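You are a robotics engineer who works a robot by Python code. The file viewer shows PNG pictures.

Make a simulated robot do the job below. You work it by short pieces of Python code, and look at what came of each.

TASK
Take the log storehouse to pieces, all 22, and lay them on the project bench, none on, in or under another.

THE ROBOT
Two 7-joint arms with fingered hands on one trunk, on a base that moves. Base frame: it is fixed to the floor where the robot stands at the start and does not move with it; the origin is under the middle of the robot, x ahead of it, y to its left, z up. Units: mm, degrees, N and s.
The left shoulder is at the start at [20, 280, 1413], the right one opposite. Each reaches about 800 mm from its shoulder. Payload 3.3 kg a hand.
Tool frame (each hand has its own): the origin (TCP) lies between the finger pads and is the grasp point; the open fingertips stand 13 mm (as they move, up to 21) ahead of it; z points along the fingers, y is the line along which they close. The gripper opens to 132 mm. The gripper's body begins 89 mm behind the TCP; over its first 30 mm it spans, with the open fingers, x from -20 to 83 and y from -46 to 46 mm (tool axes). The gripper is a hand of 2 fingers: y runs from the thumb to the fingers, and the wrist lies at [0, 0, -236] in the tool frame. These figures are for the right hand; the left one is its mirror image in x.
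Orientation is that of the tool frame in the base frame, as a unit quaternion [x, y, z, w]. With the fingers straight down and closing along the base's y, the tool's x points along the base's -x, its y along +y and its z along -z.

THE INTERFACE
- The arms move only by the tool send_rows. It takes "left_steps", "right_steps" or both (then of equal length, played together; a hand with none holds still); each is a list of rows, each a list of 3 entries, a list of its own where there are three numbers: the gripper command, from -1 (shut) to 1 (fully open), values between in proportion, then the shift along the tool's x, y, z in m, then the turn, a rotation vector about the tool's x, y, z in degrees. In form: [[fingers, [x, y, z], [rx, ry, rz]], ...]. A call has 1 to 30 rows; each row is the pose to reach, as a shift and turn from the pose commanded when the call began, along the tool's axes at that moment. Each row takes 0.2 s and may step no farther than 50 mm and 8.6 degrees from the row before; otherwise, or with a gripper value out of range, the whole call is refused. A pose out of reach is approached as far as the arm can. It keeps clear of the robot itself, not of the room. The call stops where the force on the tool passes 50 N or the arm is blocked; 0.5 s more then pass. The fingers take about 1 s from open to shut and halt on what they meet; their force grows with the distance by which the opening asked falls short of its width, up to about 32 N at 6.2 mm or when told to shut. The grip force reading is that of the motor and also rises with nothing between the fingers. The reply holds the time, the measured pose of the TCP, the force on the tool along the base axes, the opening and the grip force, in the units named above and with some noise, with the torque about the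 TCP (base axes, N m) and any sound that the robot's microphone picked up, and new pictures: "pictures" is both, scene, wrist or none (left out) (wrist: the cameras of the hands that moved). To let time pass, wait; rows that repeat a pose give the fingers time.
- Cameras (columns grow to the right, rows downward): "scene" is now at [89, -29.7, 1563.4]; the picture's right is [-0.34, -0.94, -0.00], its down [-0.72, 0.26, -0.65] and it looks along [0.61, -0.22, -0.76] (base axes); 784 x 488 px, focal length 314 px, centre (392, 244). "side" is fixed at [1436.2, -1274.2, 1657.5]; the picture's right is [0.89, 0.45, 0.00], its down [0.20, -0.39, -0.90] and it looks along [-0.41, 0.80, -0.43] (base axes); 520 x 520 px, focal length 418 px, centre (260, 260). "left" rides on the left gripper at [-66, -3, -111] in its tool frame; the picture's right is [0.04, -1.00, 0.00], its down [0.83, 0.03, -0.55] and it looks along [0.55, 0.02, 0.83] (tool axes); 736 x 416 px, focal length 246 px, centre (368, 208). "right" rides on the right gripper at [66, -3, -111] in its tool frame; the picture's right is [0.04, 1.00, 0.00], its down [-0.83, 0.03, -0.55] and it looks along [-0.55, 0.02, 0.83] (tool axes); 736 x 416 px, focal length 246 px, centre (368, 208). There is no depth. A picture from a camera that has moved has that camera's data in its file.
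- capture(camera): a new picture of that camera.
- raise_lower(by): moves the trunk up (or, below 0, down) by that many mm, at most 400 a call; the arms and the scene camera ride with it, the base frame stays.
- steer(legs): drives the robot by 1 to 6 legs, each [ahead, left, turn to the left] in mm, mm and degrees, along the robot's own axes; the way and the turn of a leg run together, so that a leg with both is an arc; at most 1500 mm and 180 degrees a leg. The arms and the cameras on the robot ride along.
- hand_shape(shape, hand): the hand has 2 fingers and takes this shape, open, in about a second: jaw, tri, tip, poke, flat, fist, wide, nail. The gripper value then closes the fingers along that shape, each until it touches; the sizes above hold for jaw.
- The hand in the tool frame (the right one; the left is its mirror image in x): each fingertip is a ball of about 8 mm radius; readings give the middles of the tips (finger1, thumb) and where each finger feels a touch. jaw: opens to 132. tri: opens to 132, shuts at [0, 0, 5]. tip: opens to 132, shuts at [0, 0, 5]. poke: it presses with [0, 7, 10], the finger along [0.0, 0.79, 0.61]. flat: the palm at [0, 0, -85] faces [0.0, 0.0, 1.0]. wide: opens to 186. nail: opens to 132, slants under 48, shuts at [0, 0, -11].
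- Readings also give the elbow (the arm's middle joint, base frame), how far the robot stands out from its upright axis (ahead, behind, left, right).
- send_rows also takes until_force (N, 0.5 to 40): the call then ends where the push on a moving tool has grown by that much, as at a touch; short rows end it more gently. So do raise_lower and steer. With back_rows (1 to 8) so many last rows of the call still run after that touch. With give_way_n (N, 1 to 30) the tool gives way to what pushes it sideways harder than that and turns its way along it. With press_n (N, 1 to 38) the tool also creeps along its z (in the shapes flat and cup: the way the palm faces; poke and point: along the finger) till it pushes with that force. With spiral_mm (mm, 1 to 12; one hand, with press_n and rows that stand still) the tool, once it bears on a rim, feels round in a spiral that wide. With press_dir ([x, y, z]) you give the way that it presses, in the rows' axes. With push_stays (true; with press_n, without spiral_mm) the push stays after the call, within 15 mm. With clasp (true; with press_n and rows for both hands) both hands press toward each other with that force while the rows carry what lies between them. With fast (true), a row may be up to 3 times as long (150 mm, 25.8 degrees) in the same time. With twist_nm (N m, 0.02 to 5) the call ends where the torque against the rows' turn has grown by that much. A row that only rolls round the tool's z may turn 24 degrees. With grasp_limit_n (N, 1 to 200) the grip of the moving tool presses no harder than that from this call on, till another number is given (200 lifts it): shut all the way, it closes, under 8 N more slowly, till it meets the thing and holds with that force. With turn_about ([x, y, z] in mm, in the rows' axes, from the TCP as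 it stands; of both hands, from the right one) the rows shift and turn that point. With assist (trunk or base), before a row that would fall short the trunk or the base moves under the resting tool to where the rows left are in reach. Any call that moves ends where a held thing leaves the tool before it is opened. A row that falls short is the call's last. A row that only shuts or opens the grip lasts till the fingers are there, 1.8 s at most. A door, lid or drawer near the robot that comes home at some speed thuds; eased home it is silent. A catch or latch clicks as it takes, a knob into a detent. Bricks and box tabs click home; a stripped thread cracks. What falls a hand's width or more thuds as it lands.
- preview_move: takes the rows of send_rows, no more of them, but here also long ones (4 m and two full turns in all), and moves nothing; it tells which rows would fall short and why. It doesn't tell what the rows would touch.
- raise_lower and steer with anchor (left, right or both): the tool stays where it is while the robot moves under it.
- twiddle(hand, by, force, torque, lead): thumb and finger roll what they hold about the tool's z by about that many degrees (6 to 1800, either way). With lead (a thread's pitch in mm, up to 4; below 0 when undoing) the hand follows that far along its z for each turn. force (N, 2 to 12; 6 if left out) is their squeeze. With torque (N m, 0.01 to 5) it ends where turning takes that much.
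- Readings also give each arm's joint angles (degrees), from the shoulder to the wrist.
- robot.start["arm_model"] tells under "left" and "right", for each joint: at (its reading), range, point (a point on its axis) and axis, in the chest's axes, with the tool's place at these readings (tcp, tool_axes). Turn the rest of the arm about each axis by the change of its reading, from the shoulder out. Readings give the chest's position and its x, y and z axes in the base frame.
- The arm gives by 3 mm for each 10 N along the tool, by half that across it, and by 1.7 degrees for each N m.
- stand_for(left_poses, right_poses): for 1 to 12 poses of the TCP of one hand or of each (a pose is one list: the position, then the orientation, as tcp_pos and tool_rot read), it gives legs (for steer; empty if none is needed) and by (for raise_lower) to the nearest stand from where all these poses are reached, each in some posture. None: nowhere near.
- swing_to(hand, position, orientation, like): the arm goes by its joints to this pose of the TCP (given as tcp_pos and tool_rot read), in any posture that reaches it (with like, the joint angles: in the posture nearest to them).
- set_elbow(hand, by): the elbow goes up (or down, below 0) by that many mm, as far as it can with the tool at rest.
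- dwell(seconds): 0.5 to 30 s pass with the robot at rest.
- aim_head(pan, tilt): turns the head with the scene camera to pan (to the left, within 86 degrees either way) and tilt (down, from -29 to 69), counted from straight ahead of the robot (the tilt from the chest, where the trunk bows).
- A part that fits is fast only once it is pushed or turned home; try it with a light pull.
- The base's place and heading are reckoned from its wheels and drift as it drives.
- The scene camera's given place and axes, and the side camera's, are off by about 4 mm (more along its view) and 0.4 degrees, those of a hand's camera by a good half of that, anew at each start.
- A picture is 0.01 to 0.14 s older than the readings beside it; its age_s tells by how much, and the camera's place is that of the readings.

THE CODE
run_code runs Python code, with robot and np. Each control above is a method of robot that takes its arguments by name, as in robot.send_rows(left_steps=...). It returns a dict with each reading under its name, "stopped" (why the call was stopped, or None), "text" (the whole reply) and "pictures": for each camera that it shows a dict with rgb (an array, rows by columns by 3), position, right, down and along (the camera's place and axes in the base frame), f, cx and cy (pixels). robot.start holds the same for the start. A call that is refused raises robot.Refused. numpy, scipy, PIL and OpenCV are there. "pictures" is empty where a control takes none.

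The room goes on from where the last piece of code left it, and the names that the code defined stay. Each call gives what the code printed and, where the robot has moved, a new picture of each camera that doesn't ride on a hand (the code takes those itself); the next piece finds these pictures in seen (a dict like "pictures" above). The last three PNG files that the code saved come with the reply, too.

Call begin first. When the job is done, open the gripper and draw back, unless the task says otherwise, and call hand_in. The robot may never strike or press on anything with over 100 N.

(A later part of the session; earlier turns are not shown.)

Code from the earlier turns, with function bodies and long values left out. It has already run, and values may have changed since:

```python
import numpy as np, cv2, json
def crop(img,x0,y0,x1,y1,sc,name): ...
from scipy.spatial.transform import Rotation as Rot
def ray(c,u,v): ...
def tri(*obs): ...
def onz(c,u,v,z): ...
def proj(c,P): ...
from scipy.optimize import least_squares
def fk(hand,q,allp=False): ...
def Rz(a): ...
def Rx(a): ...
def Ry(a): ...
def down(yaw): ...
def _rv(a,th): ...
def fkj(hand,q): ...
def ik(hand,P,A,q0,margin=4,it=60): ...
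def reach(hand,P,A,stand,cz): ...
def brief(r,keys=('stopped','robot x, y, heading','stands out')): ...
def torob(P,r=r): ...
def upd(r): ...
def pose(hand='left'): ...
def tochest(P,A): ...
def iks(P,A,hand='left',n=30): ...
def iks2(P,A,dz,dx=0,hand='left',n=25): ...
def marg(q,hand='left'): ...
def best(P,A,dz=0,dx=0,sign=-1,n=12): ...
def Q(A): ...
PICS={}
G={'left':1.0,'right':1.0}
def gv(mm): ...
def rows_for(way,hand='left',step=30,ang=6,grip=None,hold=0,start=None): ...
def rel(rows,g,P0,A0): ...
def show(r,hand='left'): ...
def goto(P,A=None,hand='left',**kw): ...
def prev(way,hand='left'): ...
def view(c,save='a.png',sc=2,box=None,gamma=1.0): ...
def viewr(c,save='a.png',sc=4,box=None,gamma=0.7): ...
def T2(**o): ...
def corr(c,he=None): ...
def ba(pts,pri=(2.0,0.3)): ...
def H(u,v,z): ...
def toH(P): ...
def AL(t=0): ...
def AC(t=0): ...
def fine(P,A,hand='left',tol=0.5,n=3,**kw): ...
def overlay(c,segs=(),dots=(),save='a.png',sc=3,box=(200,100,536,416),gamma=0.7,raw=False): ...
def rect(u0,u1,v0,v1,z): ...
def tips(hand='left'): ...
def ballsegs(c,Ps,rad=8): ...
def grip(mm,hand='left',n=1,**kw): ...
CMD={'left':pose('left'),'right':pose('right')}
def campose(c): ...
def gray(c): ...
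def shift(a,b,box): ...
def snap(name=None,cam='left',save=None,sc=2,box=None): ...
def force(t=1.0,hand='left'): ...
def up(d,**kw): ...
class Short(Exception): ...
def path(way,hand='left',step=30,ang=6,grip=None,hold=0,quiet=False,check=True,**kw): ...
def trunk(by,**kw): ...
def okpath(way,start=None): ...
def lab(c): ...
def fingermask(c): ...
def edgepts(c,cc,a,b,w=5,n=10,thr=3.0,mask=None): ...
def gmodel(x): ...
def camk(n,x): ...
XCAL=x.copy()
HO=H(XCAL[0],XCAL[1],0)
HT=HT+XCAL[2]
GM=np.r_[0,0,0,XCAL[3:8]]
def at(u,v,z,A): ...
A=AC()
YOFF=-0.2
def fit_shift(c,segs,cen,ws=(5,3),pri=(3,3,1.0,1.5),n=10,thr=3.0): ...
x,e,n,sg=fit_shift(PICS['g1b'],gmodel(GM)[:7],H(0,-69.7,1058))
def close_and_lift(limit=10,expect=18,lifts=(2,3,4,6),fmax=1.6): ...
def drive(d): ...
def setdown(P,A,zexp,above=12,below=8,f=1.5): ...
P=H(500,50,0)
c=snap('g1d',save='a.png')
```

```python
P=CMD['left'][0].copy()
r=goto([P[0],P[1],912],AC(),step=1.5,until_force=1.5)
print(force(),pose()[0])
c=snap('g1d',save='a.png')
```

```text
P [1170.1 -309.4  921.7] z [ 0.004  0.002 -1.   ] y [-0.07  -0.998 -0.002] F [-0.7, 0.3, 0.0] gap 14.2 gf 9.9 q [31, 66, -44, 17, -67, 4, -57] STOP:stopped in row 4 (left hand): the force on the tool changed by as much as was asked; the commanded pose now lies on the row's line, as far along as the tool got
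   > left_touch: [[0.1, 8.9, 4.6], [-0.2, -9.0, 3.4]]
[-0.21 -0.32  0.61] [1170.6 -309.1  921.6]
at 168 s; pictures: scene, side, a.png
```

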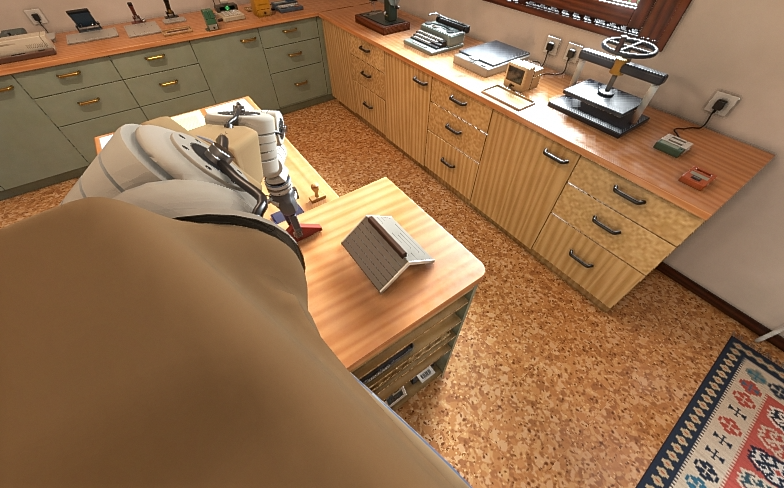

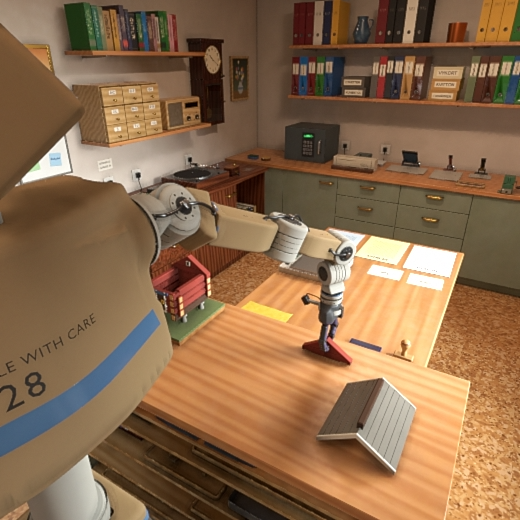

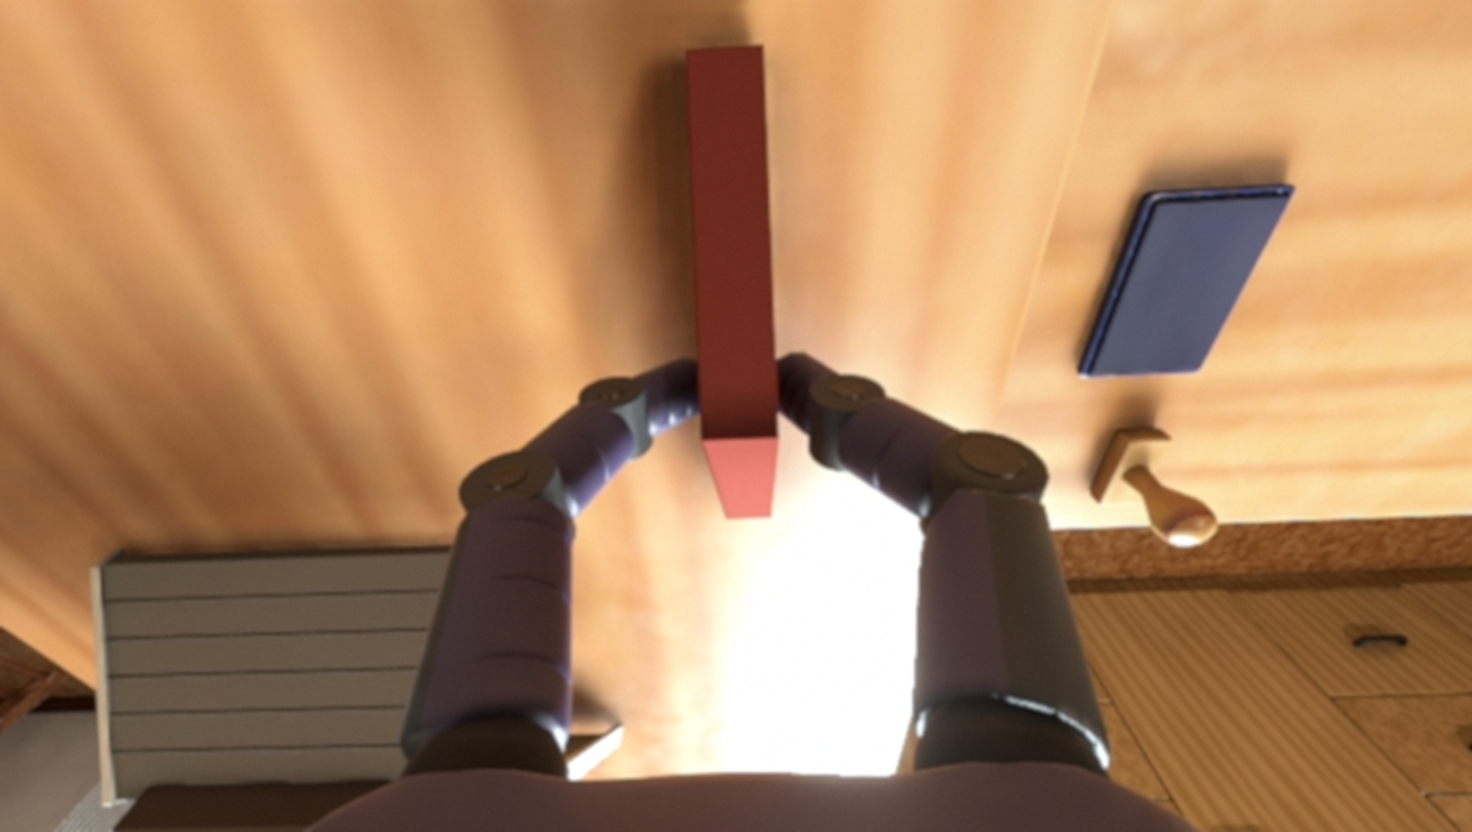

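```python
r=grip(28);r=grip(48)
r=up(45,step=6,quiet=True)
c=snap('g1e',save='a.png')
r=goto(H(495,20,1110),AC(),step=25)
drive(-285)
def localize(segs,cen,views,ws=(10,6,3)):
    out=[]
    for P,A in views:
        goto(P,A,hold=3,quiet=True);c=snap('loc')
        x,e,n,sg=fit_shift(c,segs,cen,ws=ws,pri=(10,10,2,1.5));print('loc',x.round(2),round(e,2),n);out.append(x)
    return out,c,sg
path([(H(150,40,1125),AC())],quiet=True)
o,c,sg=localize(gmodel(GM)[7:],H(0,69.7,1058),[(H(0,69.7,1105),AC())])
overlay(c,sg,box=(100,0,536,330),save='b.png',sc=3)
```

```text
P [1163.5 -338.  1110.2] z [-0.008 -0.002 -1.   ] y [-0.066 -0.998  0.002] F [-0.7, -0.1, 0.9] gap 48.2 gf 0.1 q [6, 112, -46, 85, -52, 25, -6] 
{'stopped': None, 'robot x, y, heading': [658.7, -991.2, -4.7], 'stands out': [469.0, 303.0, 752.0, 503.0]}
loc [-1.54 -0.58 -0.05  0.84] 0.27 44
at 179 s; pictures: scene, side, a.png, b.png
```

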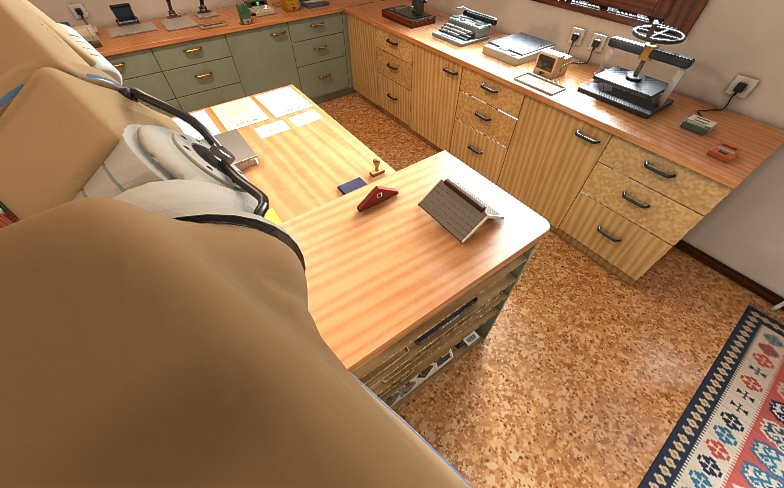

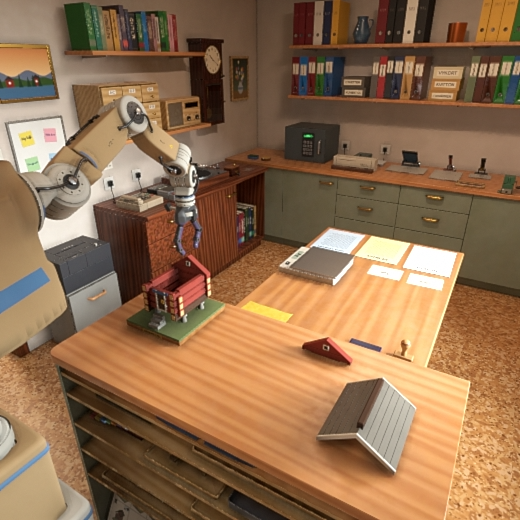

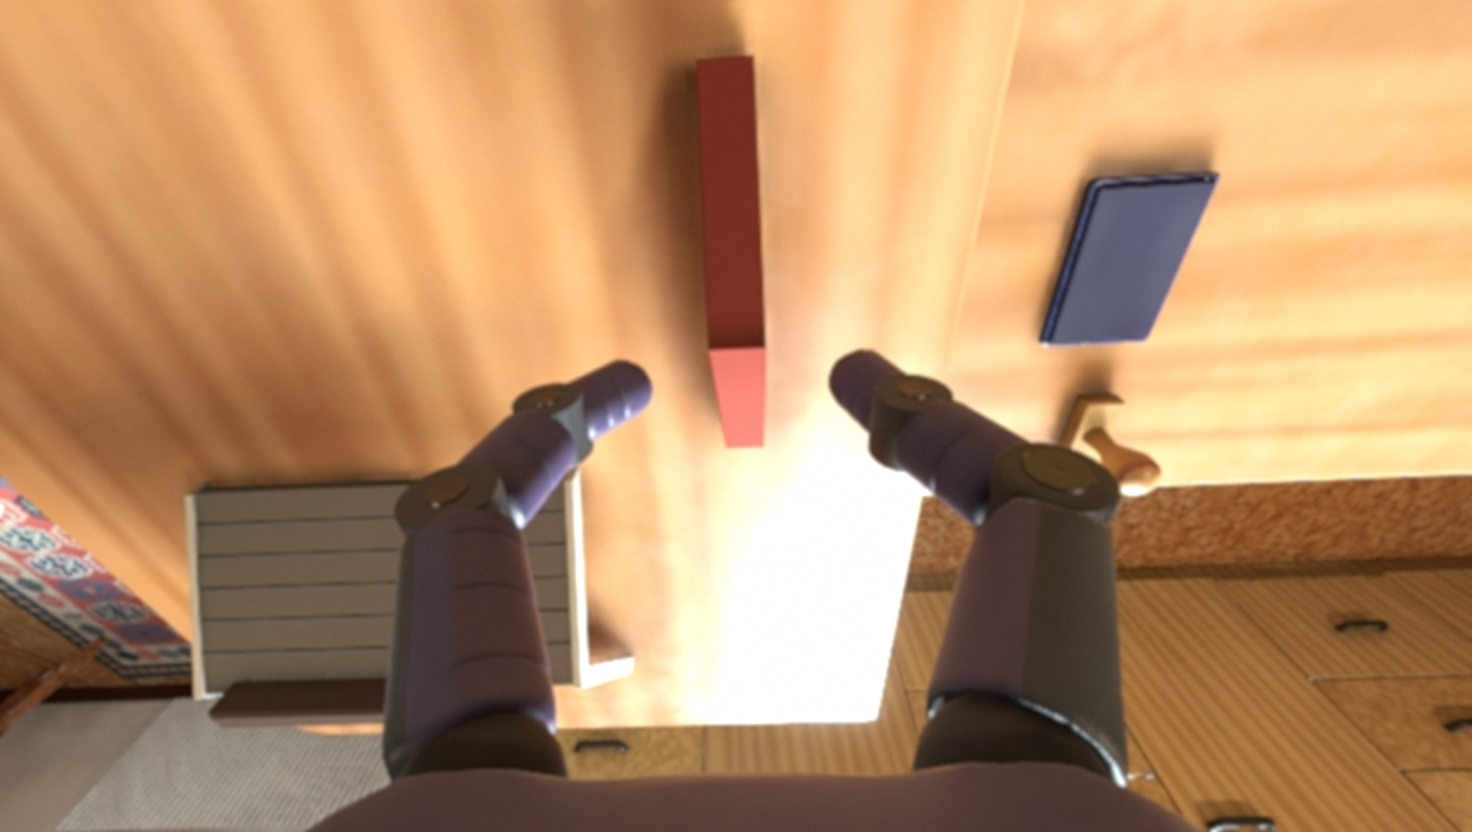

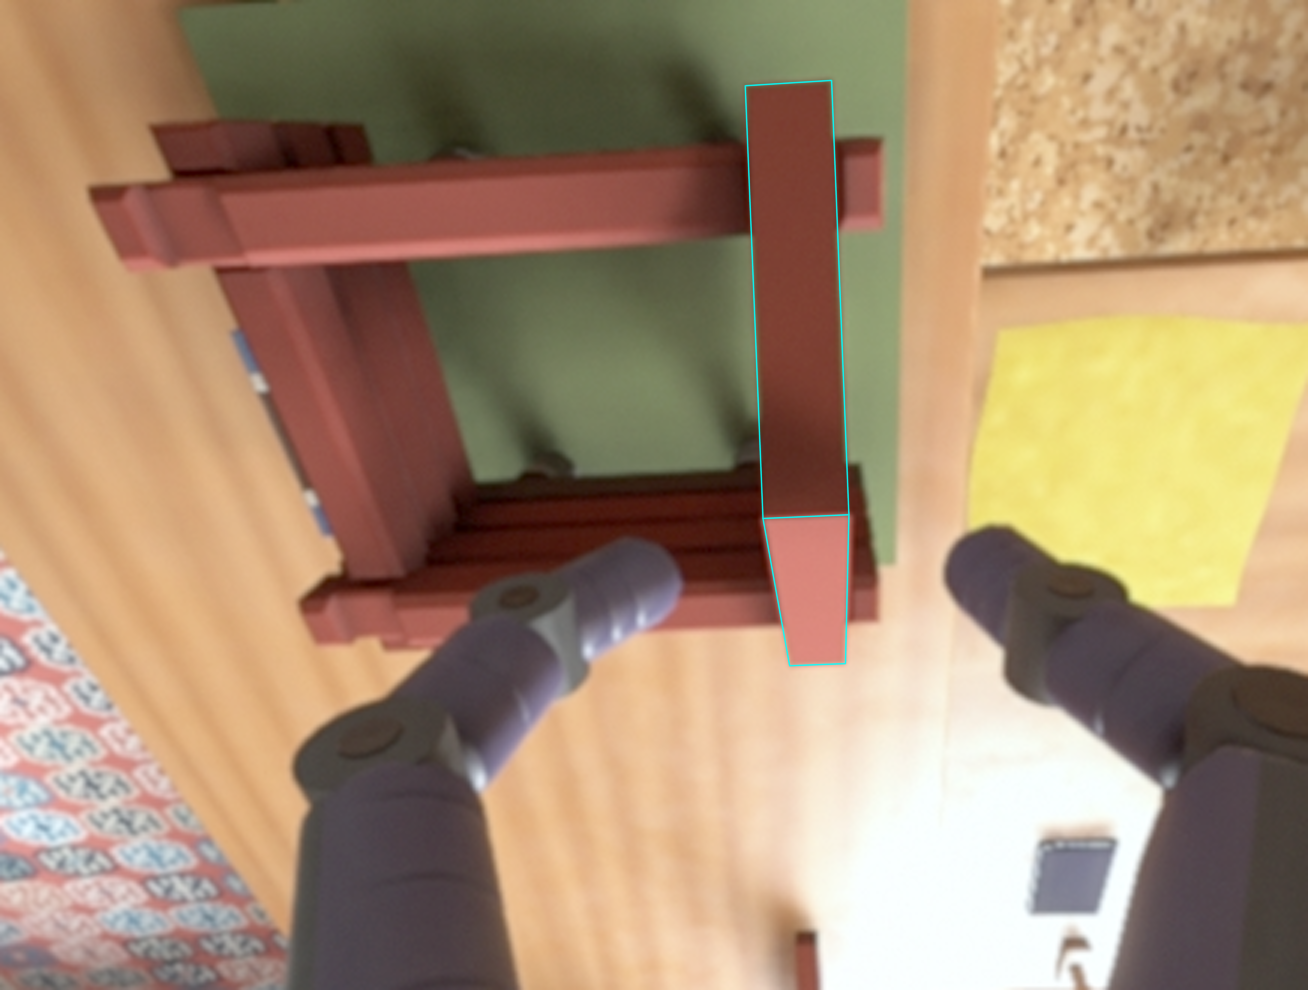

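```python
A=AC();du,dv=o[0][:2]
r=goto(at(du,69.7+dv,1090,A),A,grip=gv(38),quiet=True)
r=goto(at(du,69.7+dv,1058,A),A,step=5,until_force=3,hold=3)
c=snap('g2b');x,e,n,sg=fit_shift(c,gmodel(GM)[7:],H(0,69.7,1058));print(x.round(2),e,n)
assert abs(x[1]-dv)<2.5
r=goto(at(du,69.7+x[1],1058,A),A,step=1,hold=2,quiet=True)
ok=close_and_lift()
c=snap('g2c',save='a.png')
if ok:
    r=up(40,step=12,quiet=True)
    r=path([(H(150,0,1110),AC()),(H(215,-40,1070),AC())],step=20)
    drive(285)
    st=setdown(H(500,-40,0),AC(),922)
    c=snap('g2d',save='b.png')
```

```text
P [ 669.8 -255.6 1057.2] z [ 0.002 -0.    -1.   ] y [-0.066 -0.998 -0.   ] F [-0.6, 0.8, 0.5] gap 38.9 gf 0.1 q [39, 117, -112, 77, -22, 32, -22] 
[-0.38 -0.32 -0.12  0.81] 0.24740137518877892 44
closed gap 15.9 gf 10.5 F0 [0.06 0.07 0.12] F [-0.12  0.    0.09] touch [[0.8, 9.5, 4.4], [0.9, -7.9, 3.8]]
  z 1060.0 [-0.21 -0.13  0.24] 15.9 
  z 1063.0 [ 0.28 -0.13 -0.47] 15.9 
  z 1067.0 [ 0.07 -0.06 -0.53] 15.9 
  z 1073.0 [-0.28 -0.13 -0.46] 15.9 
P [ 879.5 -379.  1068.3] z [ 0.004 -0.002 -1.   ] y [-0.07  -0.998  0.002] F [-0.7, 0.3, -0.8] gap 15.9 gf 9.4 q [16, 110, -55, 101, -49, 12, 4] 
   > left_touch: [[0.0, 9.3, 5.4], [0.0, -9.3, 4.4]]
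{'stopped': None, 'robot x, y, heading': [944.0, -1011.2, -4.6], 'stands out': [469.0, 297.0, 684.0, 503.0]}
P [1164.4 -400.8  921.9] z [ 0.     0.006 -1.   ] y [-0.062 -0.998 -0.006] F [-0.3, -0.9, 0.3] gap 16.5 gf 9.8 q [10, 87, -59, 81, -41, 3, -4] STOP:stopped in row 10 (left hand): the force on the tool changed by as much as was asked; the commanded pose now lies on the row's line, as far along as the tool got
   > left_touch: [[-0.5, 9.0, 3.7], [0.0, -9.4, 4.1]]
down at z 921.9 exp 922 F [ 0.17 -0.25 -0.3 ] stopped True
at 205 s; pictures: scene, side, a.png, b.png
```

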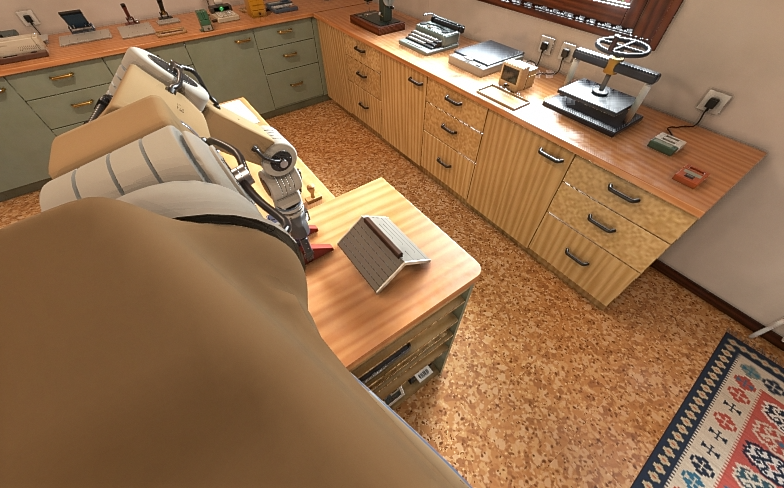

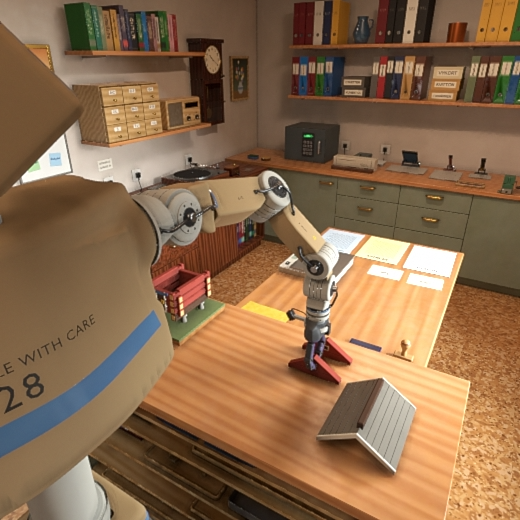

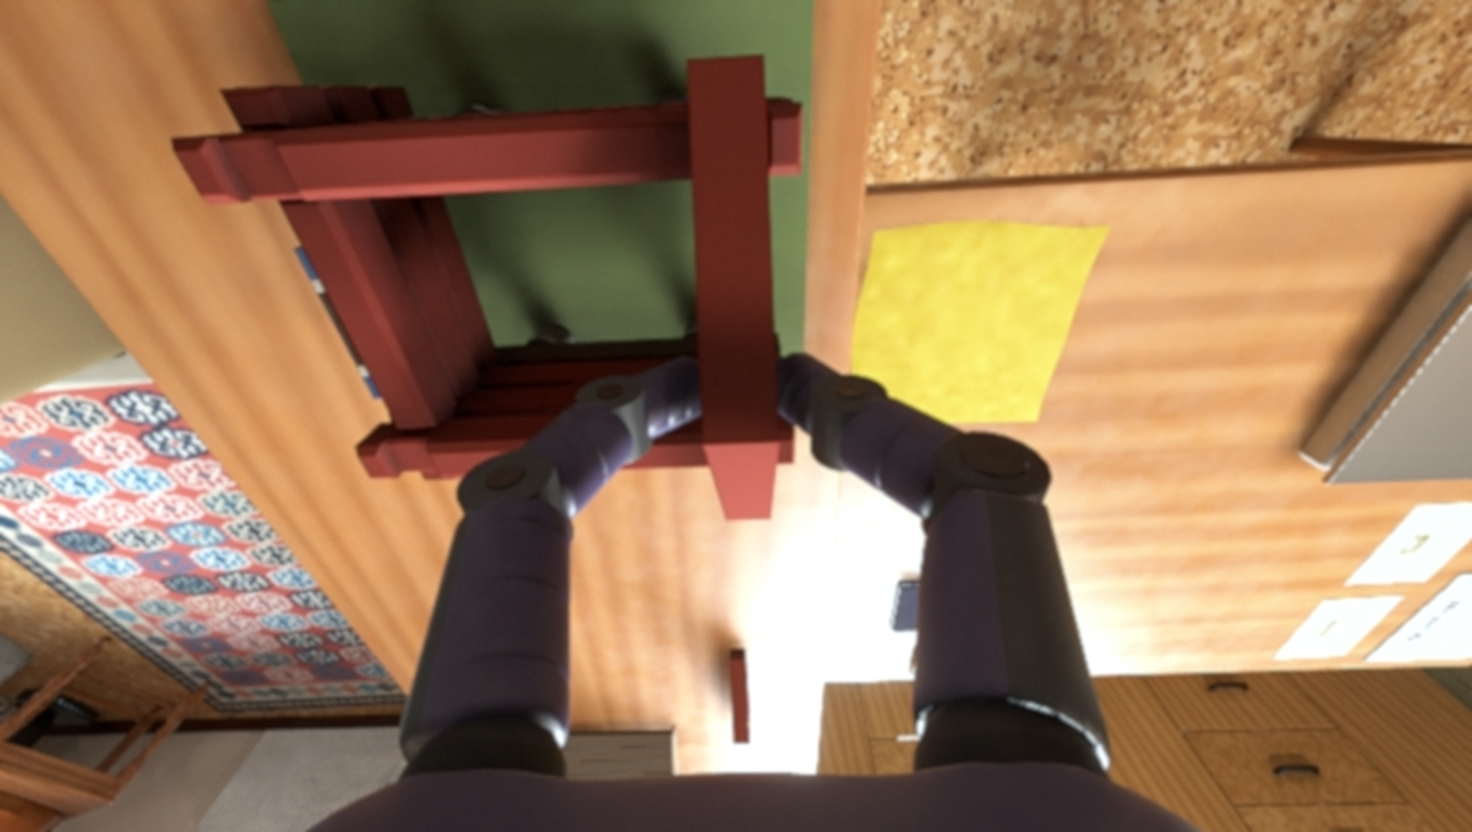

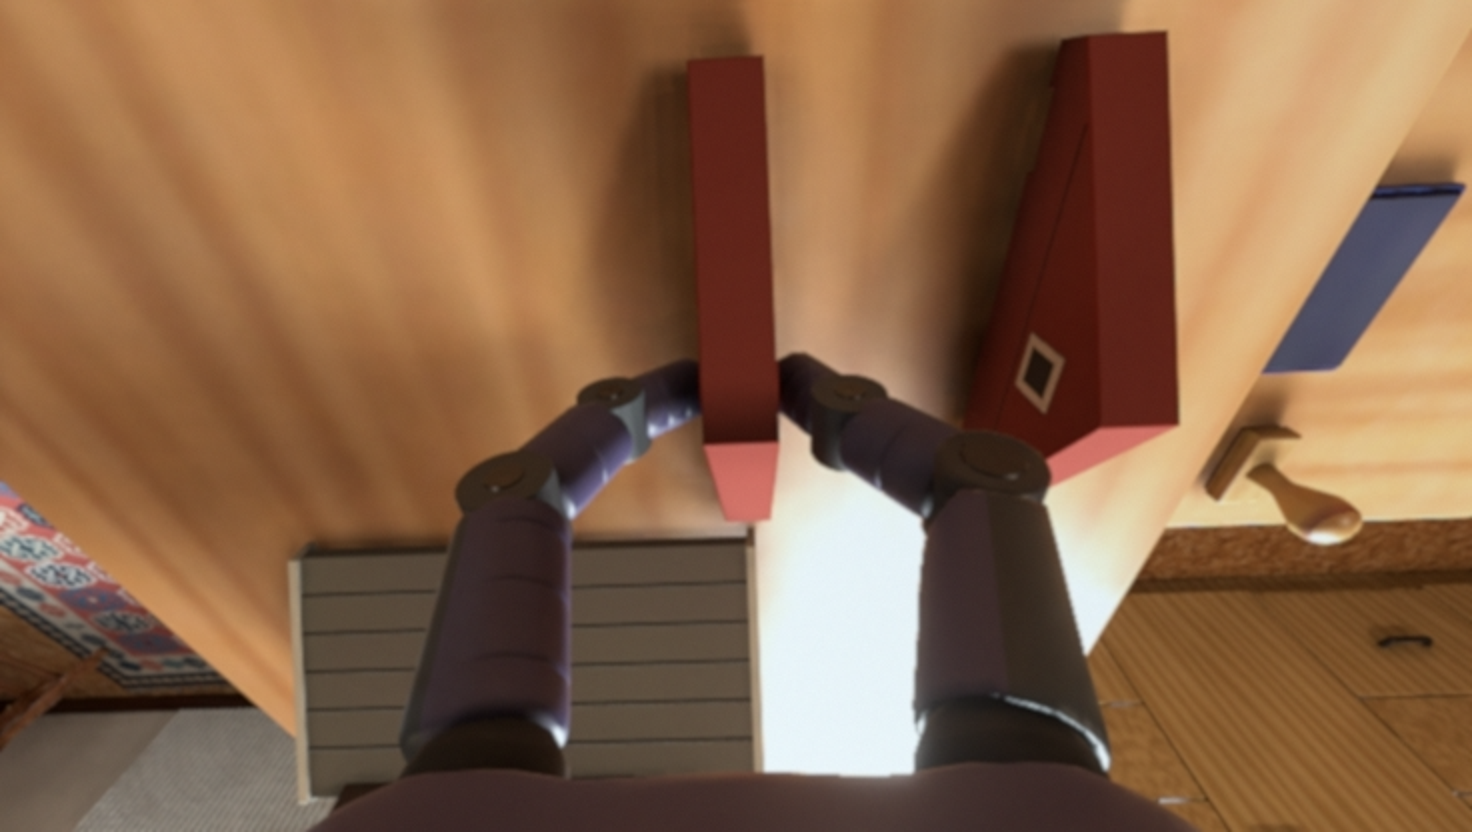

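```python
r=grip(28);r=grip(44)
r=up(45,step=6,quiet=True)
r=goto(H(480,-10,1100),AC(),step=25,quiet=True)
drive(-235)
path([(H(150,0,1100),AC())],quiet=True,grip=1.0)
lv=[('l1',H(-30,0,1075),AC()),('l2',H(20,0,1075),AC()),('l3',H(10,0,1075),AC(45)),('l4',H(0,0,1075),AL()),('l5',H(0,-40,1075),AL()),('l6',H(50,20,1075),AL())]
for n,P,A in lv:
    r=goto(P,A,hold=3,quiet=True);c=snap(n)
    Pm,Am=pose();print(n,(Pm-P).round(1),np.degrees(Rot.from_matrix(Am@A.T).as_rotvec()).round(2),np.round(r['left_joint angles']))
view(PICS['l1'],'a.png',3.5,(200,0,536,300),0.7);view(PICS['l5'],'b.png',3.5,(200,0,536,300),0.7)
```

```text
{'stopped': None, 'robot x, y, heading': [703.8, -994.7, -4.6], 'stands out': [473.0, 289.0, 726.0, 502.0]}
l1 [-3.8 -0.2  1.4] [-0.23 -0.11 -0.31] [  39.  131. -125.   95.  -12.   26.  -27.]
l2 [-3.2 -0.2  1.2] [-0.23 -0.11 -0.2 ] [  35.  130. -114.  100.  -16.   22.  -21.]
l3 [-2.7  1.5  0.3] [ 0.    0.   -0.07] [  44.  132. -115.   98.  -25.   22.   18.]
l4 [-2.6  0.5 -0.4] [0.08 0.08 0.  ] [  53.  135. -114.   97.  -37.   20.   56.]
l5 [-3.4  1.4  0.4] [ 0.16 -0.01 -0.07] [  54.  140. -114.  108.  -36.   13.   58.]
l6 [-2.4  1.2  0.2] [ 0.08 -0.08 -0.07] [  51.  128. -106.   93.  -40.   21.   62.]
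at 225 s; pictures: scene, side, a.png, b.png
```

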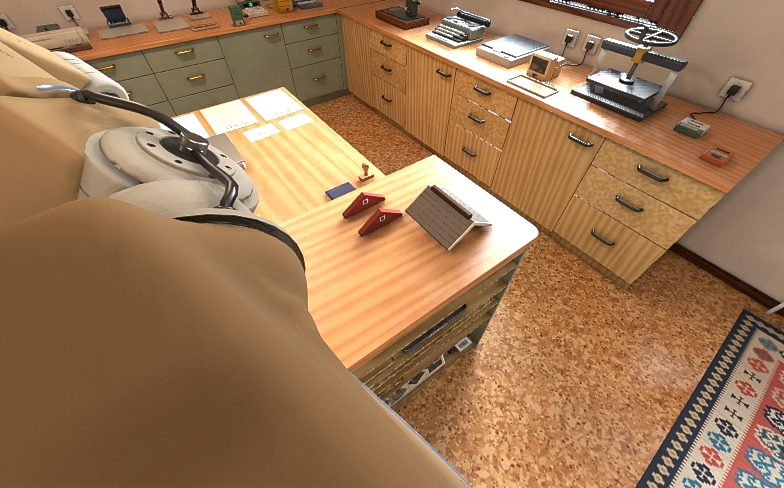

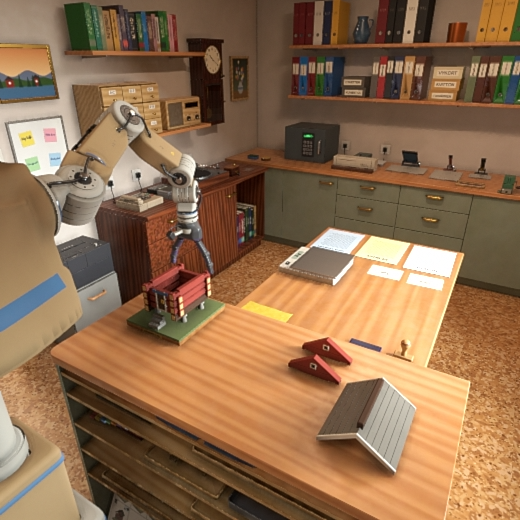

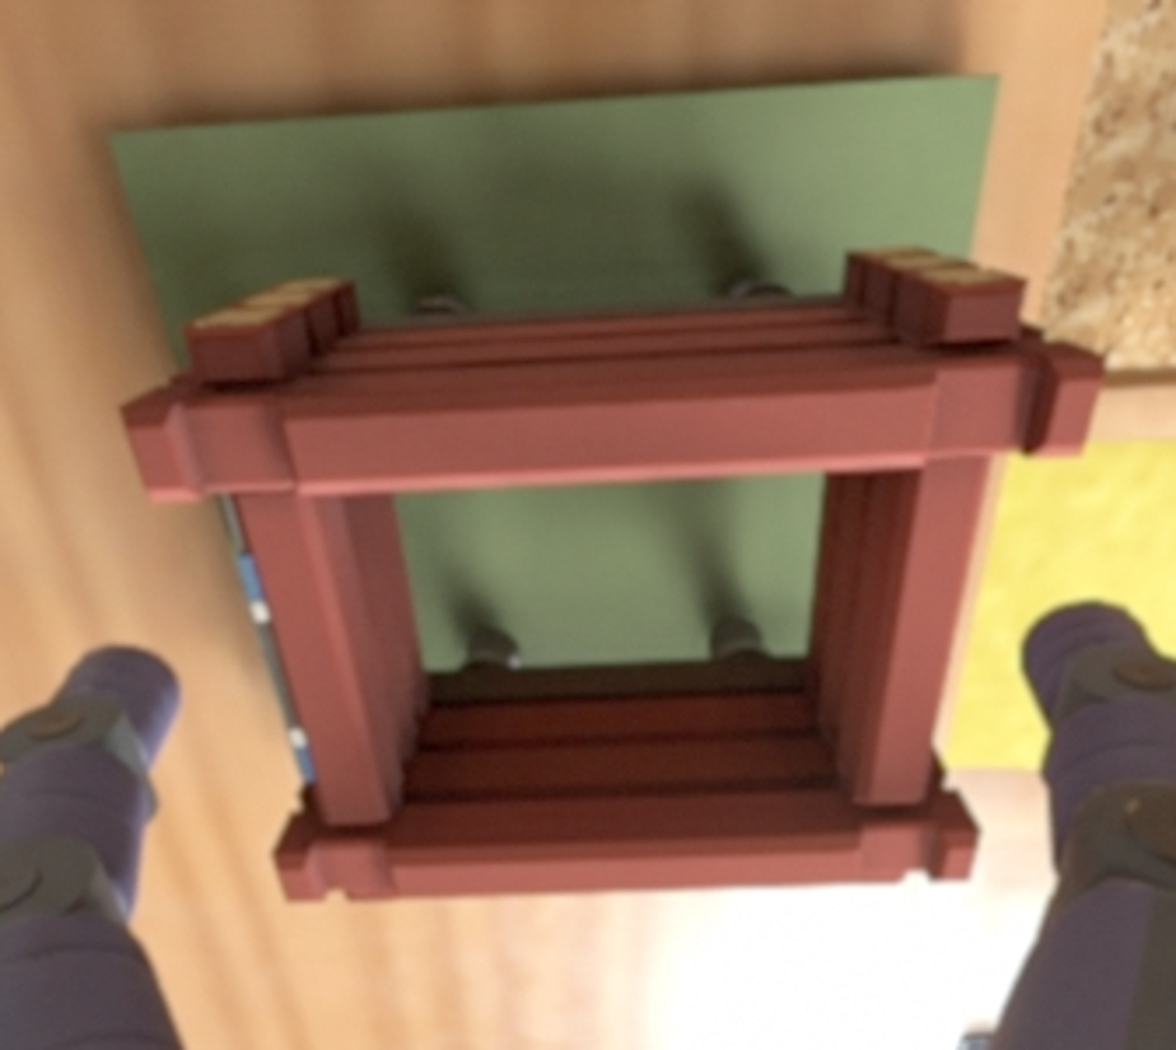

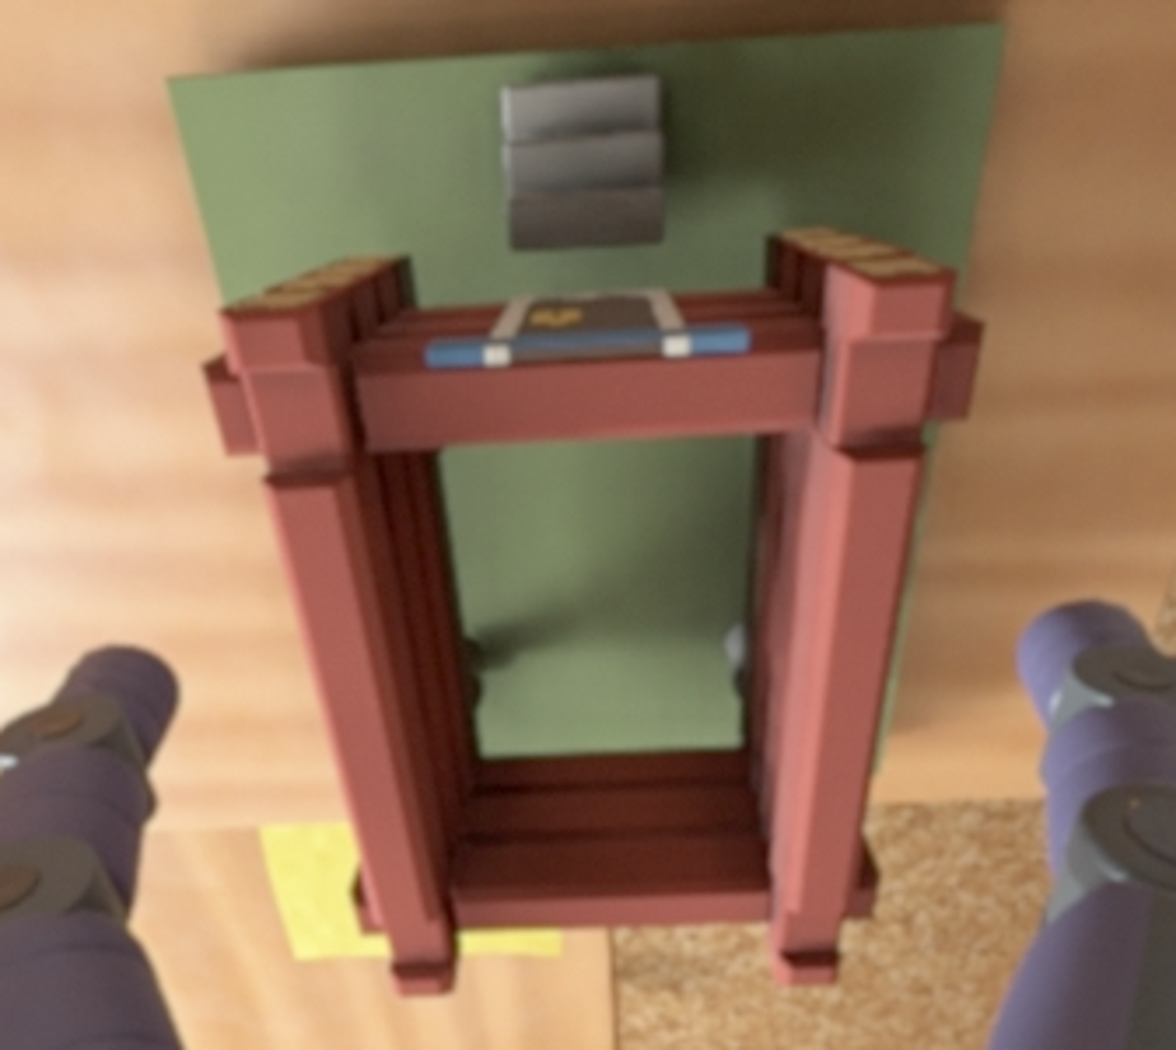

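```python
off=np.array([-3.0,0.7,0.5])
CMD['left']=(CMD['left'][0]+off,CMD['left'][1])
for n,_,_ in lv: PICS[n]['position']=PICS[n]['position']+off
def T35(**o):
    x,e=tri(*[(corr(PICS[k]),200+u/3.5,v/3.5) for k,(u,v) in o.items()]);return toH(x).round(1),e
print('notch f outer',T35(l1=(287,421),l5=(908,455)))
print('notch f inner',T35(l1=(298,485),l5=(850,457)))
print('notch b outer',T35(l1=(935,388),l5=(828,912)))
print('notch b inner',T35(l1=(925,455),l5=(785,915)))
print('+log notch f inner',T35(l1=(385,865),l5=(332,480)))
print('+log notch f outer',T35(l1=(396,895),l5=(275,485)))
print('end f outer',T35(l1=(125,425),l5=(942,280)))
print('blue -',T35(l1=(238,555),l5=(748,330)),'blue +',T35(l1=(303,783),l5=(428,345)))
print('plate B',T35(l1=(108,133),l5=(1004,24)))
print('cross end',T35(l1=(187,330),l5=(983,323)))
view(PICS['l4'],'a.png',3.5,(200,0,536,300),0.7);view(PICS['l6'],'b.png',3.5,(250,0,586,300),0.7)
```

```text
notch f outer (array([ -62.8,  -55.8, 1022.6]), [0.9, 0.9])
notch f inner (array([ -51.3,  -56.3, 1023.9]), [1.1, 1.1])
notch b outer (array([ -61.3,   64.5, 1022.4]), [0.7, 0.7])
notch b inner (array([ -49.6,   64.3, 1023.3]), [0.6, 0.6])
+log notch f inner (array([  46.9,  -57.1, 1024. ]), [0.7, 0.7])
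+log notch f outer (array([  58.4,  -56.5, 1023.1]), [0.7, 0.7])
end f outer (array([ -63.7,  -85.7, 1023.6]), [0.7, 0.7])
blue - (array([ -33. ,  -77.4, 1011.6]), [1.0, 1.0]) blue + (array([  27.6,  -77.6, 1012.7]), [1.6, 1.6])
plate B (array([-112.6, -128.9,  902. ]), [0.7, 0.7])
cross end (array([ -77.5,  -75.9, 1009.2]), [1.2, 1.2])
at 225 s; pictures: a.png, b.png
```

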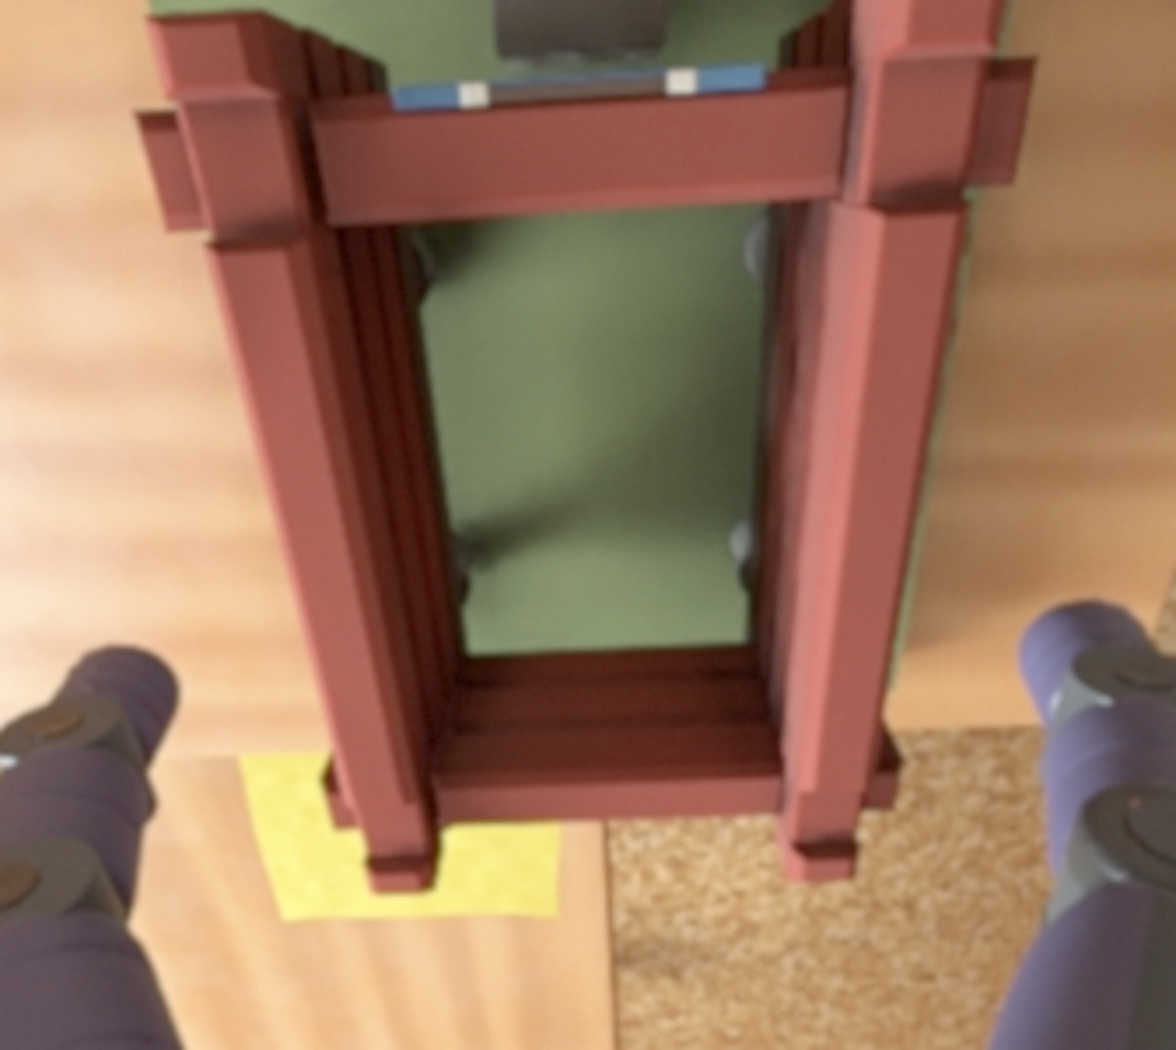

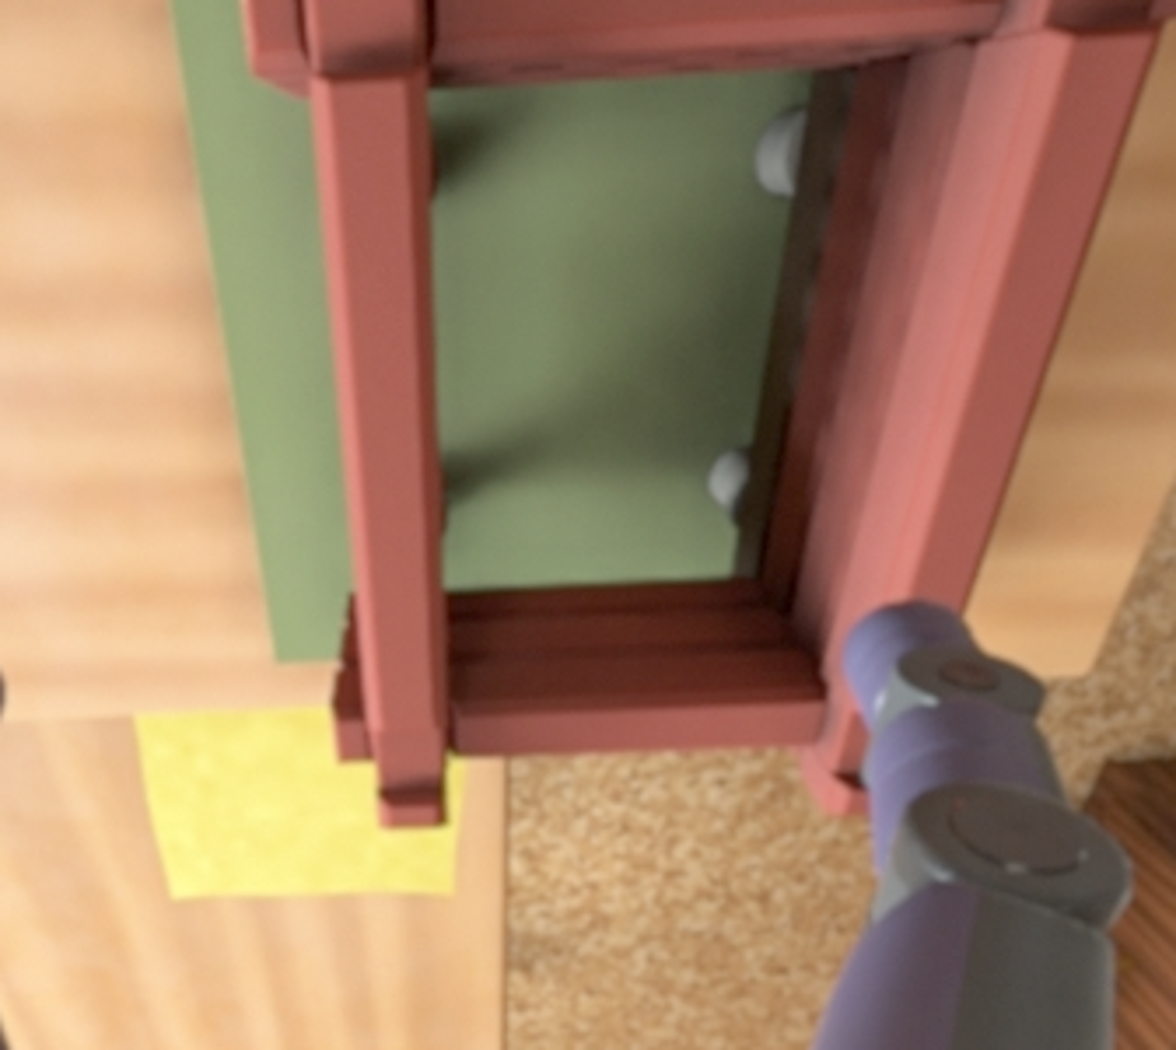

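```python
HO=H(-1.6,4.0,0)
LU,CV=54.6,69.7
def logsegs(kind,side,top):
    z=top-2.5
    if kind=='L': return [(H(side*LU+e*9,-55,z),H(side*LU+e*9,55,z)) for e in(-1,1)],H(side*LU,0,top-12)
    sg=[(H(-42,side*CV+e*9,z),H(42,side*CV+e*9,z)) for e in(-1,1)]
    return sg,H(0,side*CV,top-12)
def logbox(kind,side,top):
    return rect(side*LU-9,side*LU+9,-90,90,top-2.5) if kind=='L' else rect(-75,75,side*CV-9,side*CV+9,top-2.5)
ZB=882.5
r=goto(H(54,0,1070),AL(),grip=gv(36),quiet=True)
r=trunk(-40)
SL=[(510,-215),(460,-215),(410,-215),(360,-215),(310,-215),(260,-215),(352,-10),(302,-10),(252,-10),(202,-10),(152,-10),(-162,0)]
for u,v in SL: print((u,v),okpath([(H(54,0,1070),AL()),(H(u,v,1050),AL()),(H(u,v,890),AL())]),end=' ')
for u,v in [(-100,-178),(-100,-228),(-100,-278),(120,-178)]: print((u,v),okpath([(H(u,v,1000),AC()),(H(u,v,890),AC())]),end=' ')
print()
A=AL();top=1023.5
r=goto(at(LU,0,top+30,A),A,hold=3);c=snap('L')
sg,cen=logsegs('L',1,top);x,e,n,sg2=fit_shift(c,sg,cen,pri=(3,0.01,1,0.5));print(x.round(2),e,n)
overlay(c,sg2+logbox('L',1,top),box=(200,0,536,330),save='a.png')
```

```text
P [ 720.3 -325.2 1031.1] z [ 0.     0.003 -1.   ] y [ 0.998 -0.068 -0.   ] F [0.4, 0.2, -0.3] gap 40.5 gf 2.9 q [46, 128, -108, 99, -33, 18, 66] 
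[710.8, -989.3, 1379.1] [[0.9967, -0.081, -0.003], [0.081, 0.9967, -0.0011], [0.0031, 0.0008, 1.0]]
(510, -215) False (460, -215) False (410, -215) False (360, -215) False (310, -215) False (260, -215) True (352, -10) False (302, -10) True (252, -10) True (202, -10) True (152, -10) True (-162, 0) True (-100, -178) True (-100, -228) True (-100, -278) True (120, -178) True 
P [ 721.4 -326.2 1051.4] z [-0.001  0.001 -1.   ] y [ 0.998 -0.068 -0.001] F [0.5, 0.8, -1.0] gap 35.4 gf 0.1 q [44, 131, -104, 100, -35, 20, 66] 
[-1.03 -0.   -0.09  0.74] 0.3518782934031326 24
at 227 s; pictures: scene, side, a.png
```

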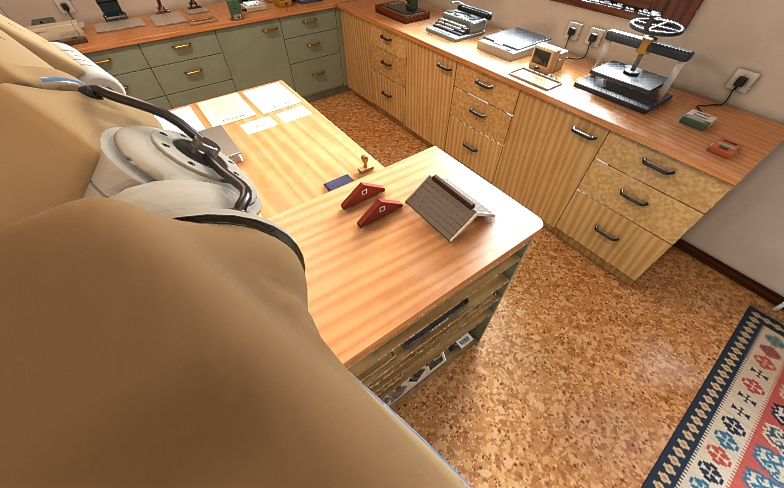

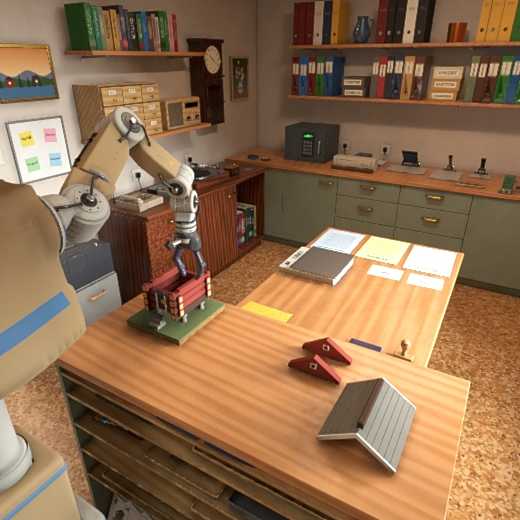

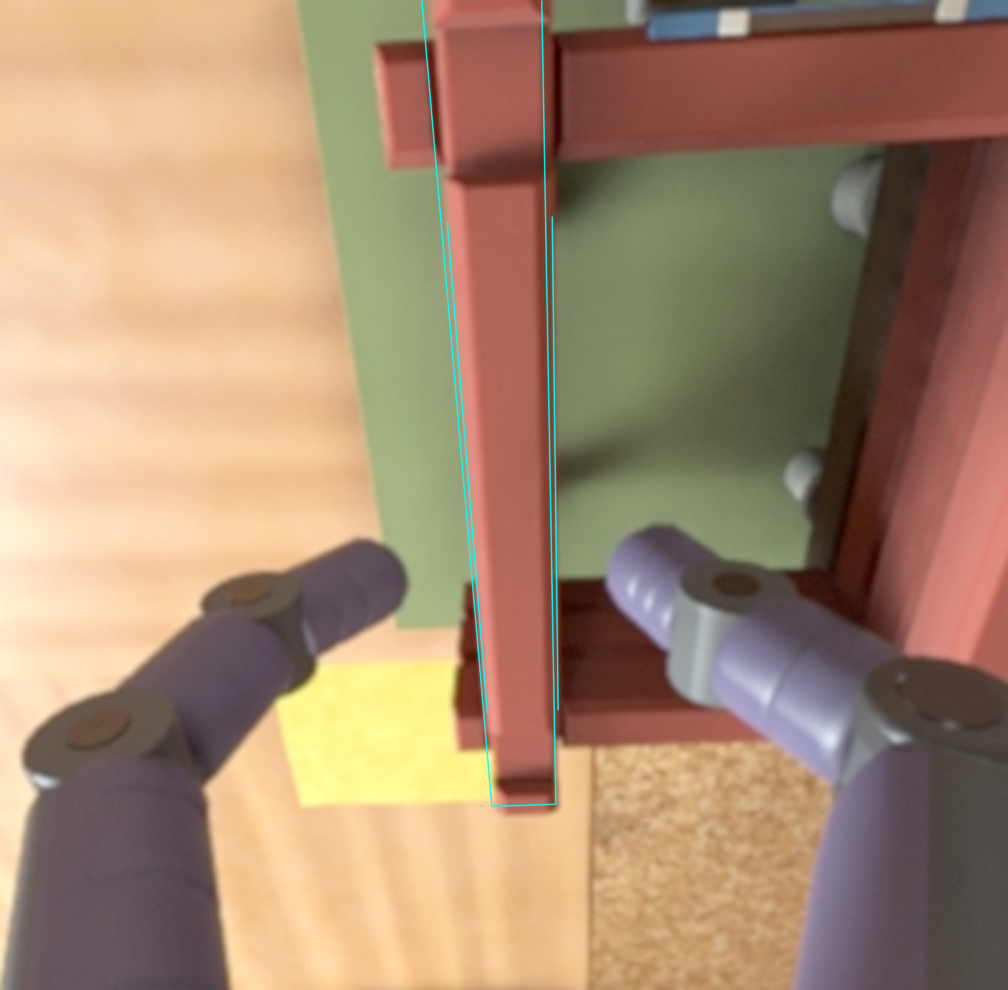

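```python
def ptext(way):
    P0,A0=CMD['left'];pr,_=rows_for(way,'left',40,20,start=CMD['left'])
    return robot.preview_move(left_steps=rel(pr[:30],G['left'],P0,A0))['text'].split('\n')[0],len(pr)
for u,v in [(510,-215),(460,-215),(410,-215),(360,-215),(310,-215),(352,-10)]:
    print((u,v),ptext([(H(54,0,1070),AL()),(H(u,v,1050),AL()),(H(u,v,890),AL())]))
    print('   via low',ptext([(H(54,0,1070),AL()),(H(170,-50,1060),AL()),(H(230,-140,950),AL()),(H(u,v,930),AL()),(H(u,v,890),AL())]))
```

```text
(510, -215) ('left hand would fall short: row 16, 17, 18 (row 16: joint 1, 2 at its end (1 is at the shoulder); short by 24.0 mm and 0.0 degrees; another posture of the arm reaches the last pose; with assist the robot looks for a place from which the rows are in reach)', 18)
   via low ('every row is in reach', 18)
(460, -215) ('left hand would fall short: row 16, 17 (row 16: joint 1, 2 at its end (1 is at the shoulder); short by 31.0 mm and 0.0 degrees; another posture of the arm reaches the last pose; with assist the robot looks for a place from which the rows are in reach)', 17)
   via low ('every row is in reach', 17)
(410, -215) ('left hand would fall short: row 15, 16 (row 15: joint 1 at its end (1 is at the shoulder); short by 13.0 mm and 0.0 degrees; another posture of the arm reaches the last pose; with assist the robot looks for a place from which the rows are in reach)', 16)
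   via low ('every row is in reach', 15)
(360, -215) ('left hand would fall short: row 15 (row 15: joint 1 at its end (1 is at the shoulder); short by 40.0 mm and 0.0 degrees; another posture of the arm reaches the last pose; with assist the robot looks for a place from which the rows are in reach)', 15)
   via low ('every row is in reach', 14)
(310, -215) ('left hand would fall short: row 14 (row 14: joint 1 at its end (1 is at the shoulder); short by 30.0 mm and 0.0 degrees; another posture of the arm reaches the last pose; with assist the robot looks for a place from which the rows are in reach)', 14)
   via low ('every row is in reach', 13)
(352, -10) ('left hand would fall short: row 12, 13 (row 12: joint 1 at its end (1 is at the shoulder); short by 16.0 mm and 0.0 degrees; another posture of the arm reaches the last pose; with assist the robot looks for a place from which the rows are in reach)', 13)
   via low ('every row is in reach', 15)
at 227 s; pictures: scene, side
```

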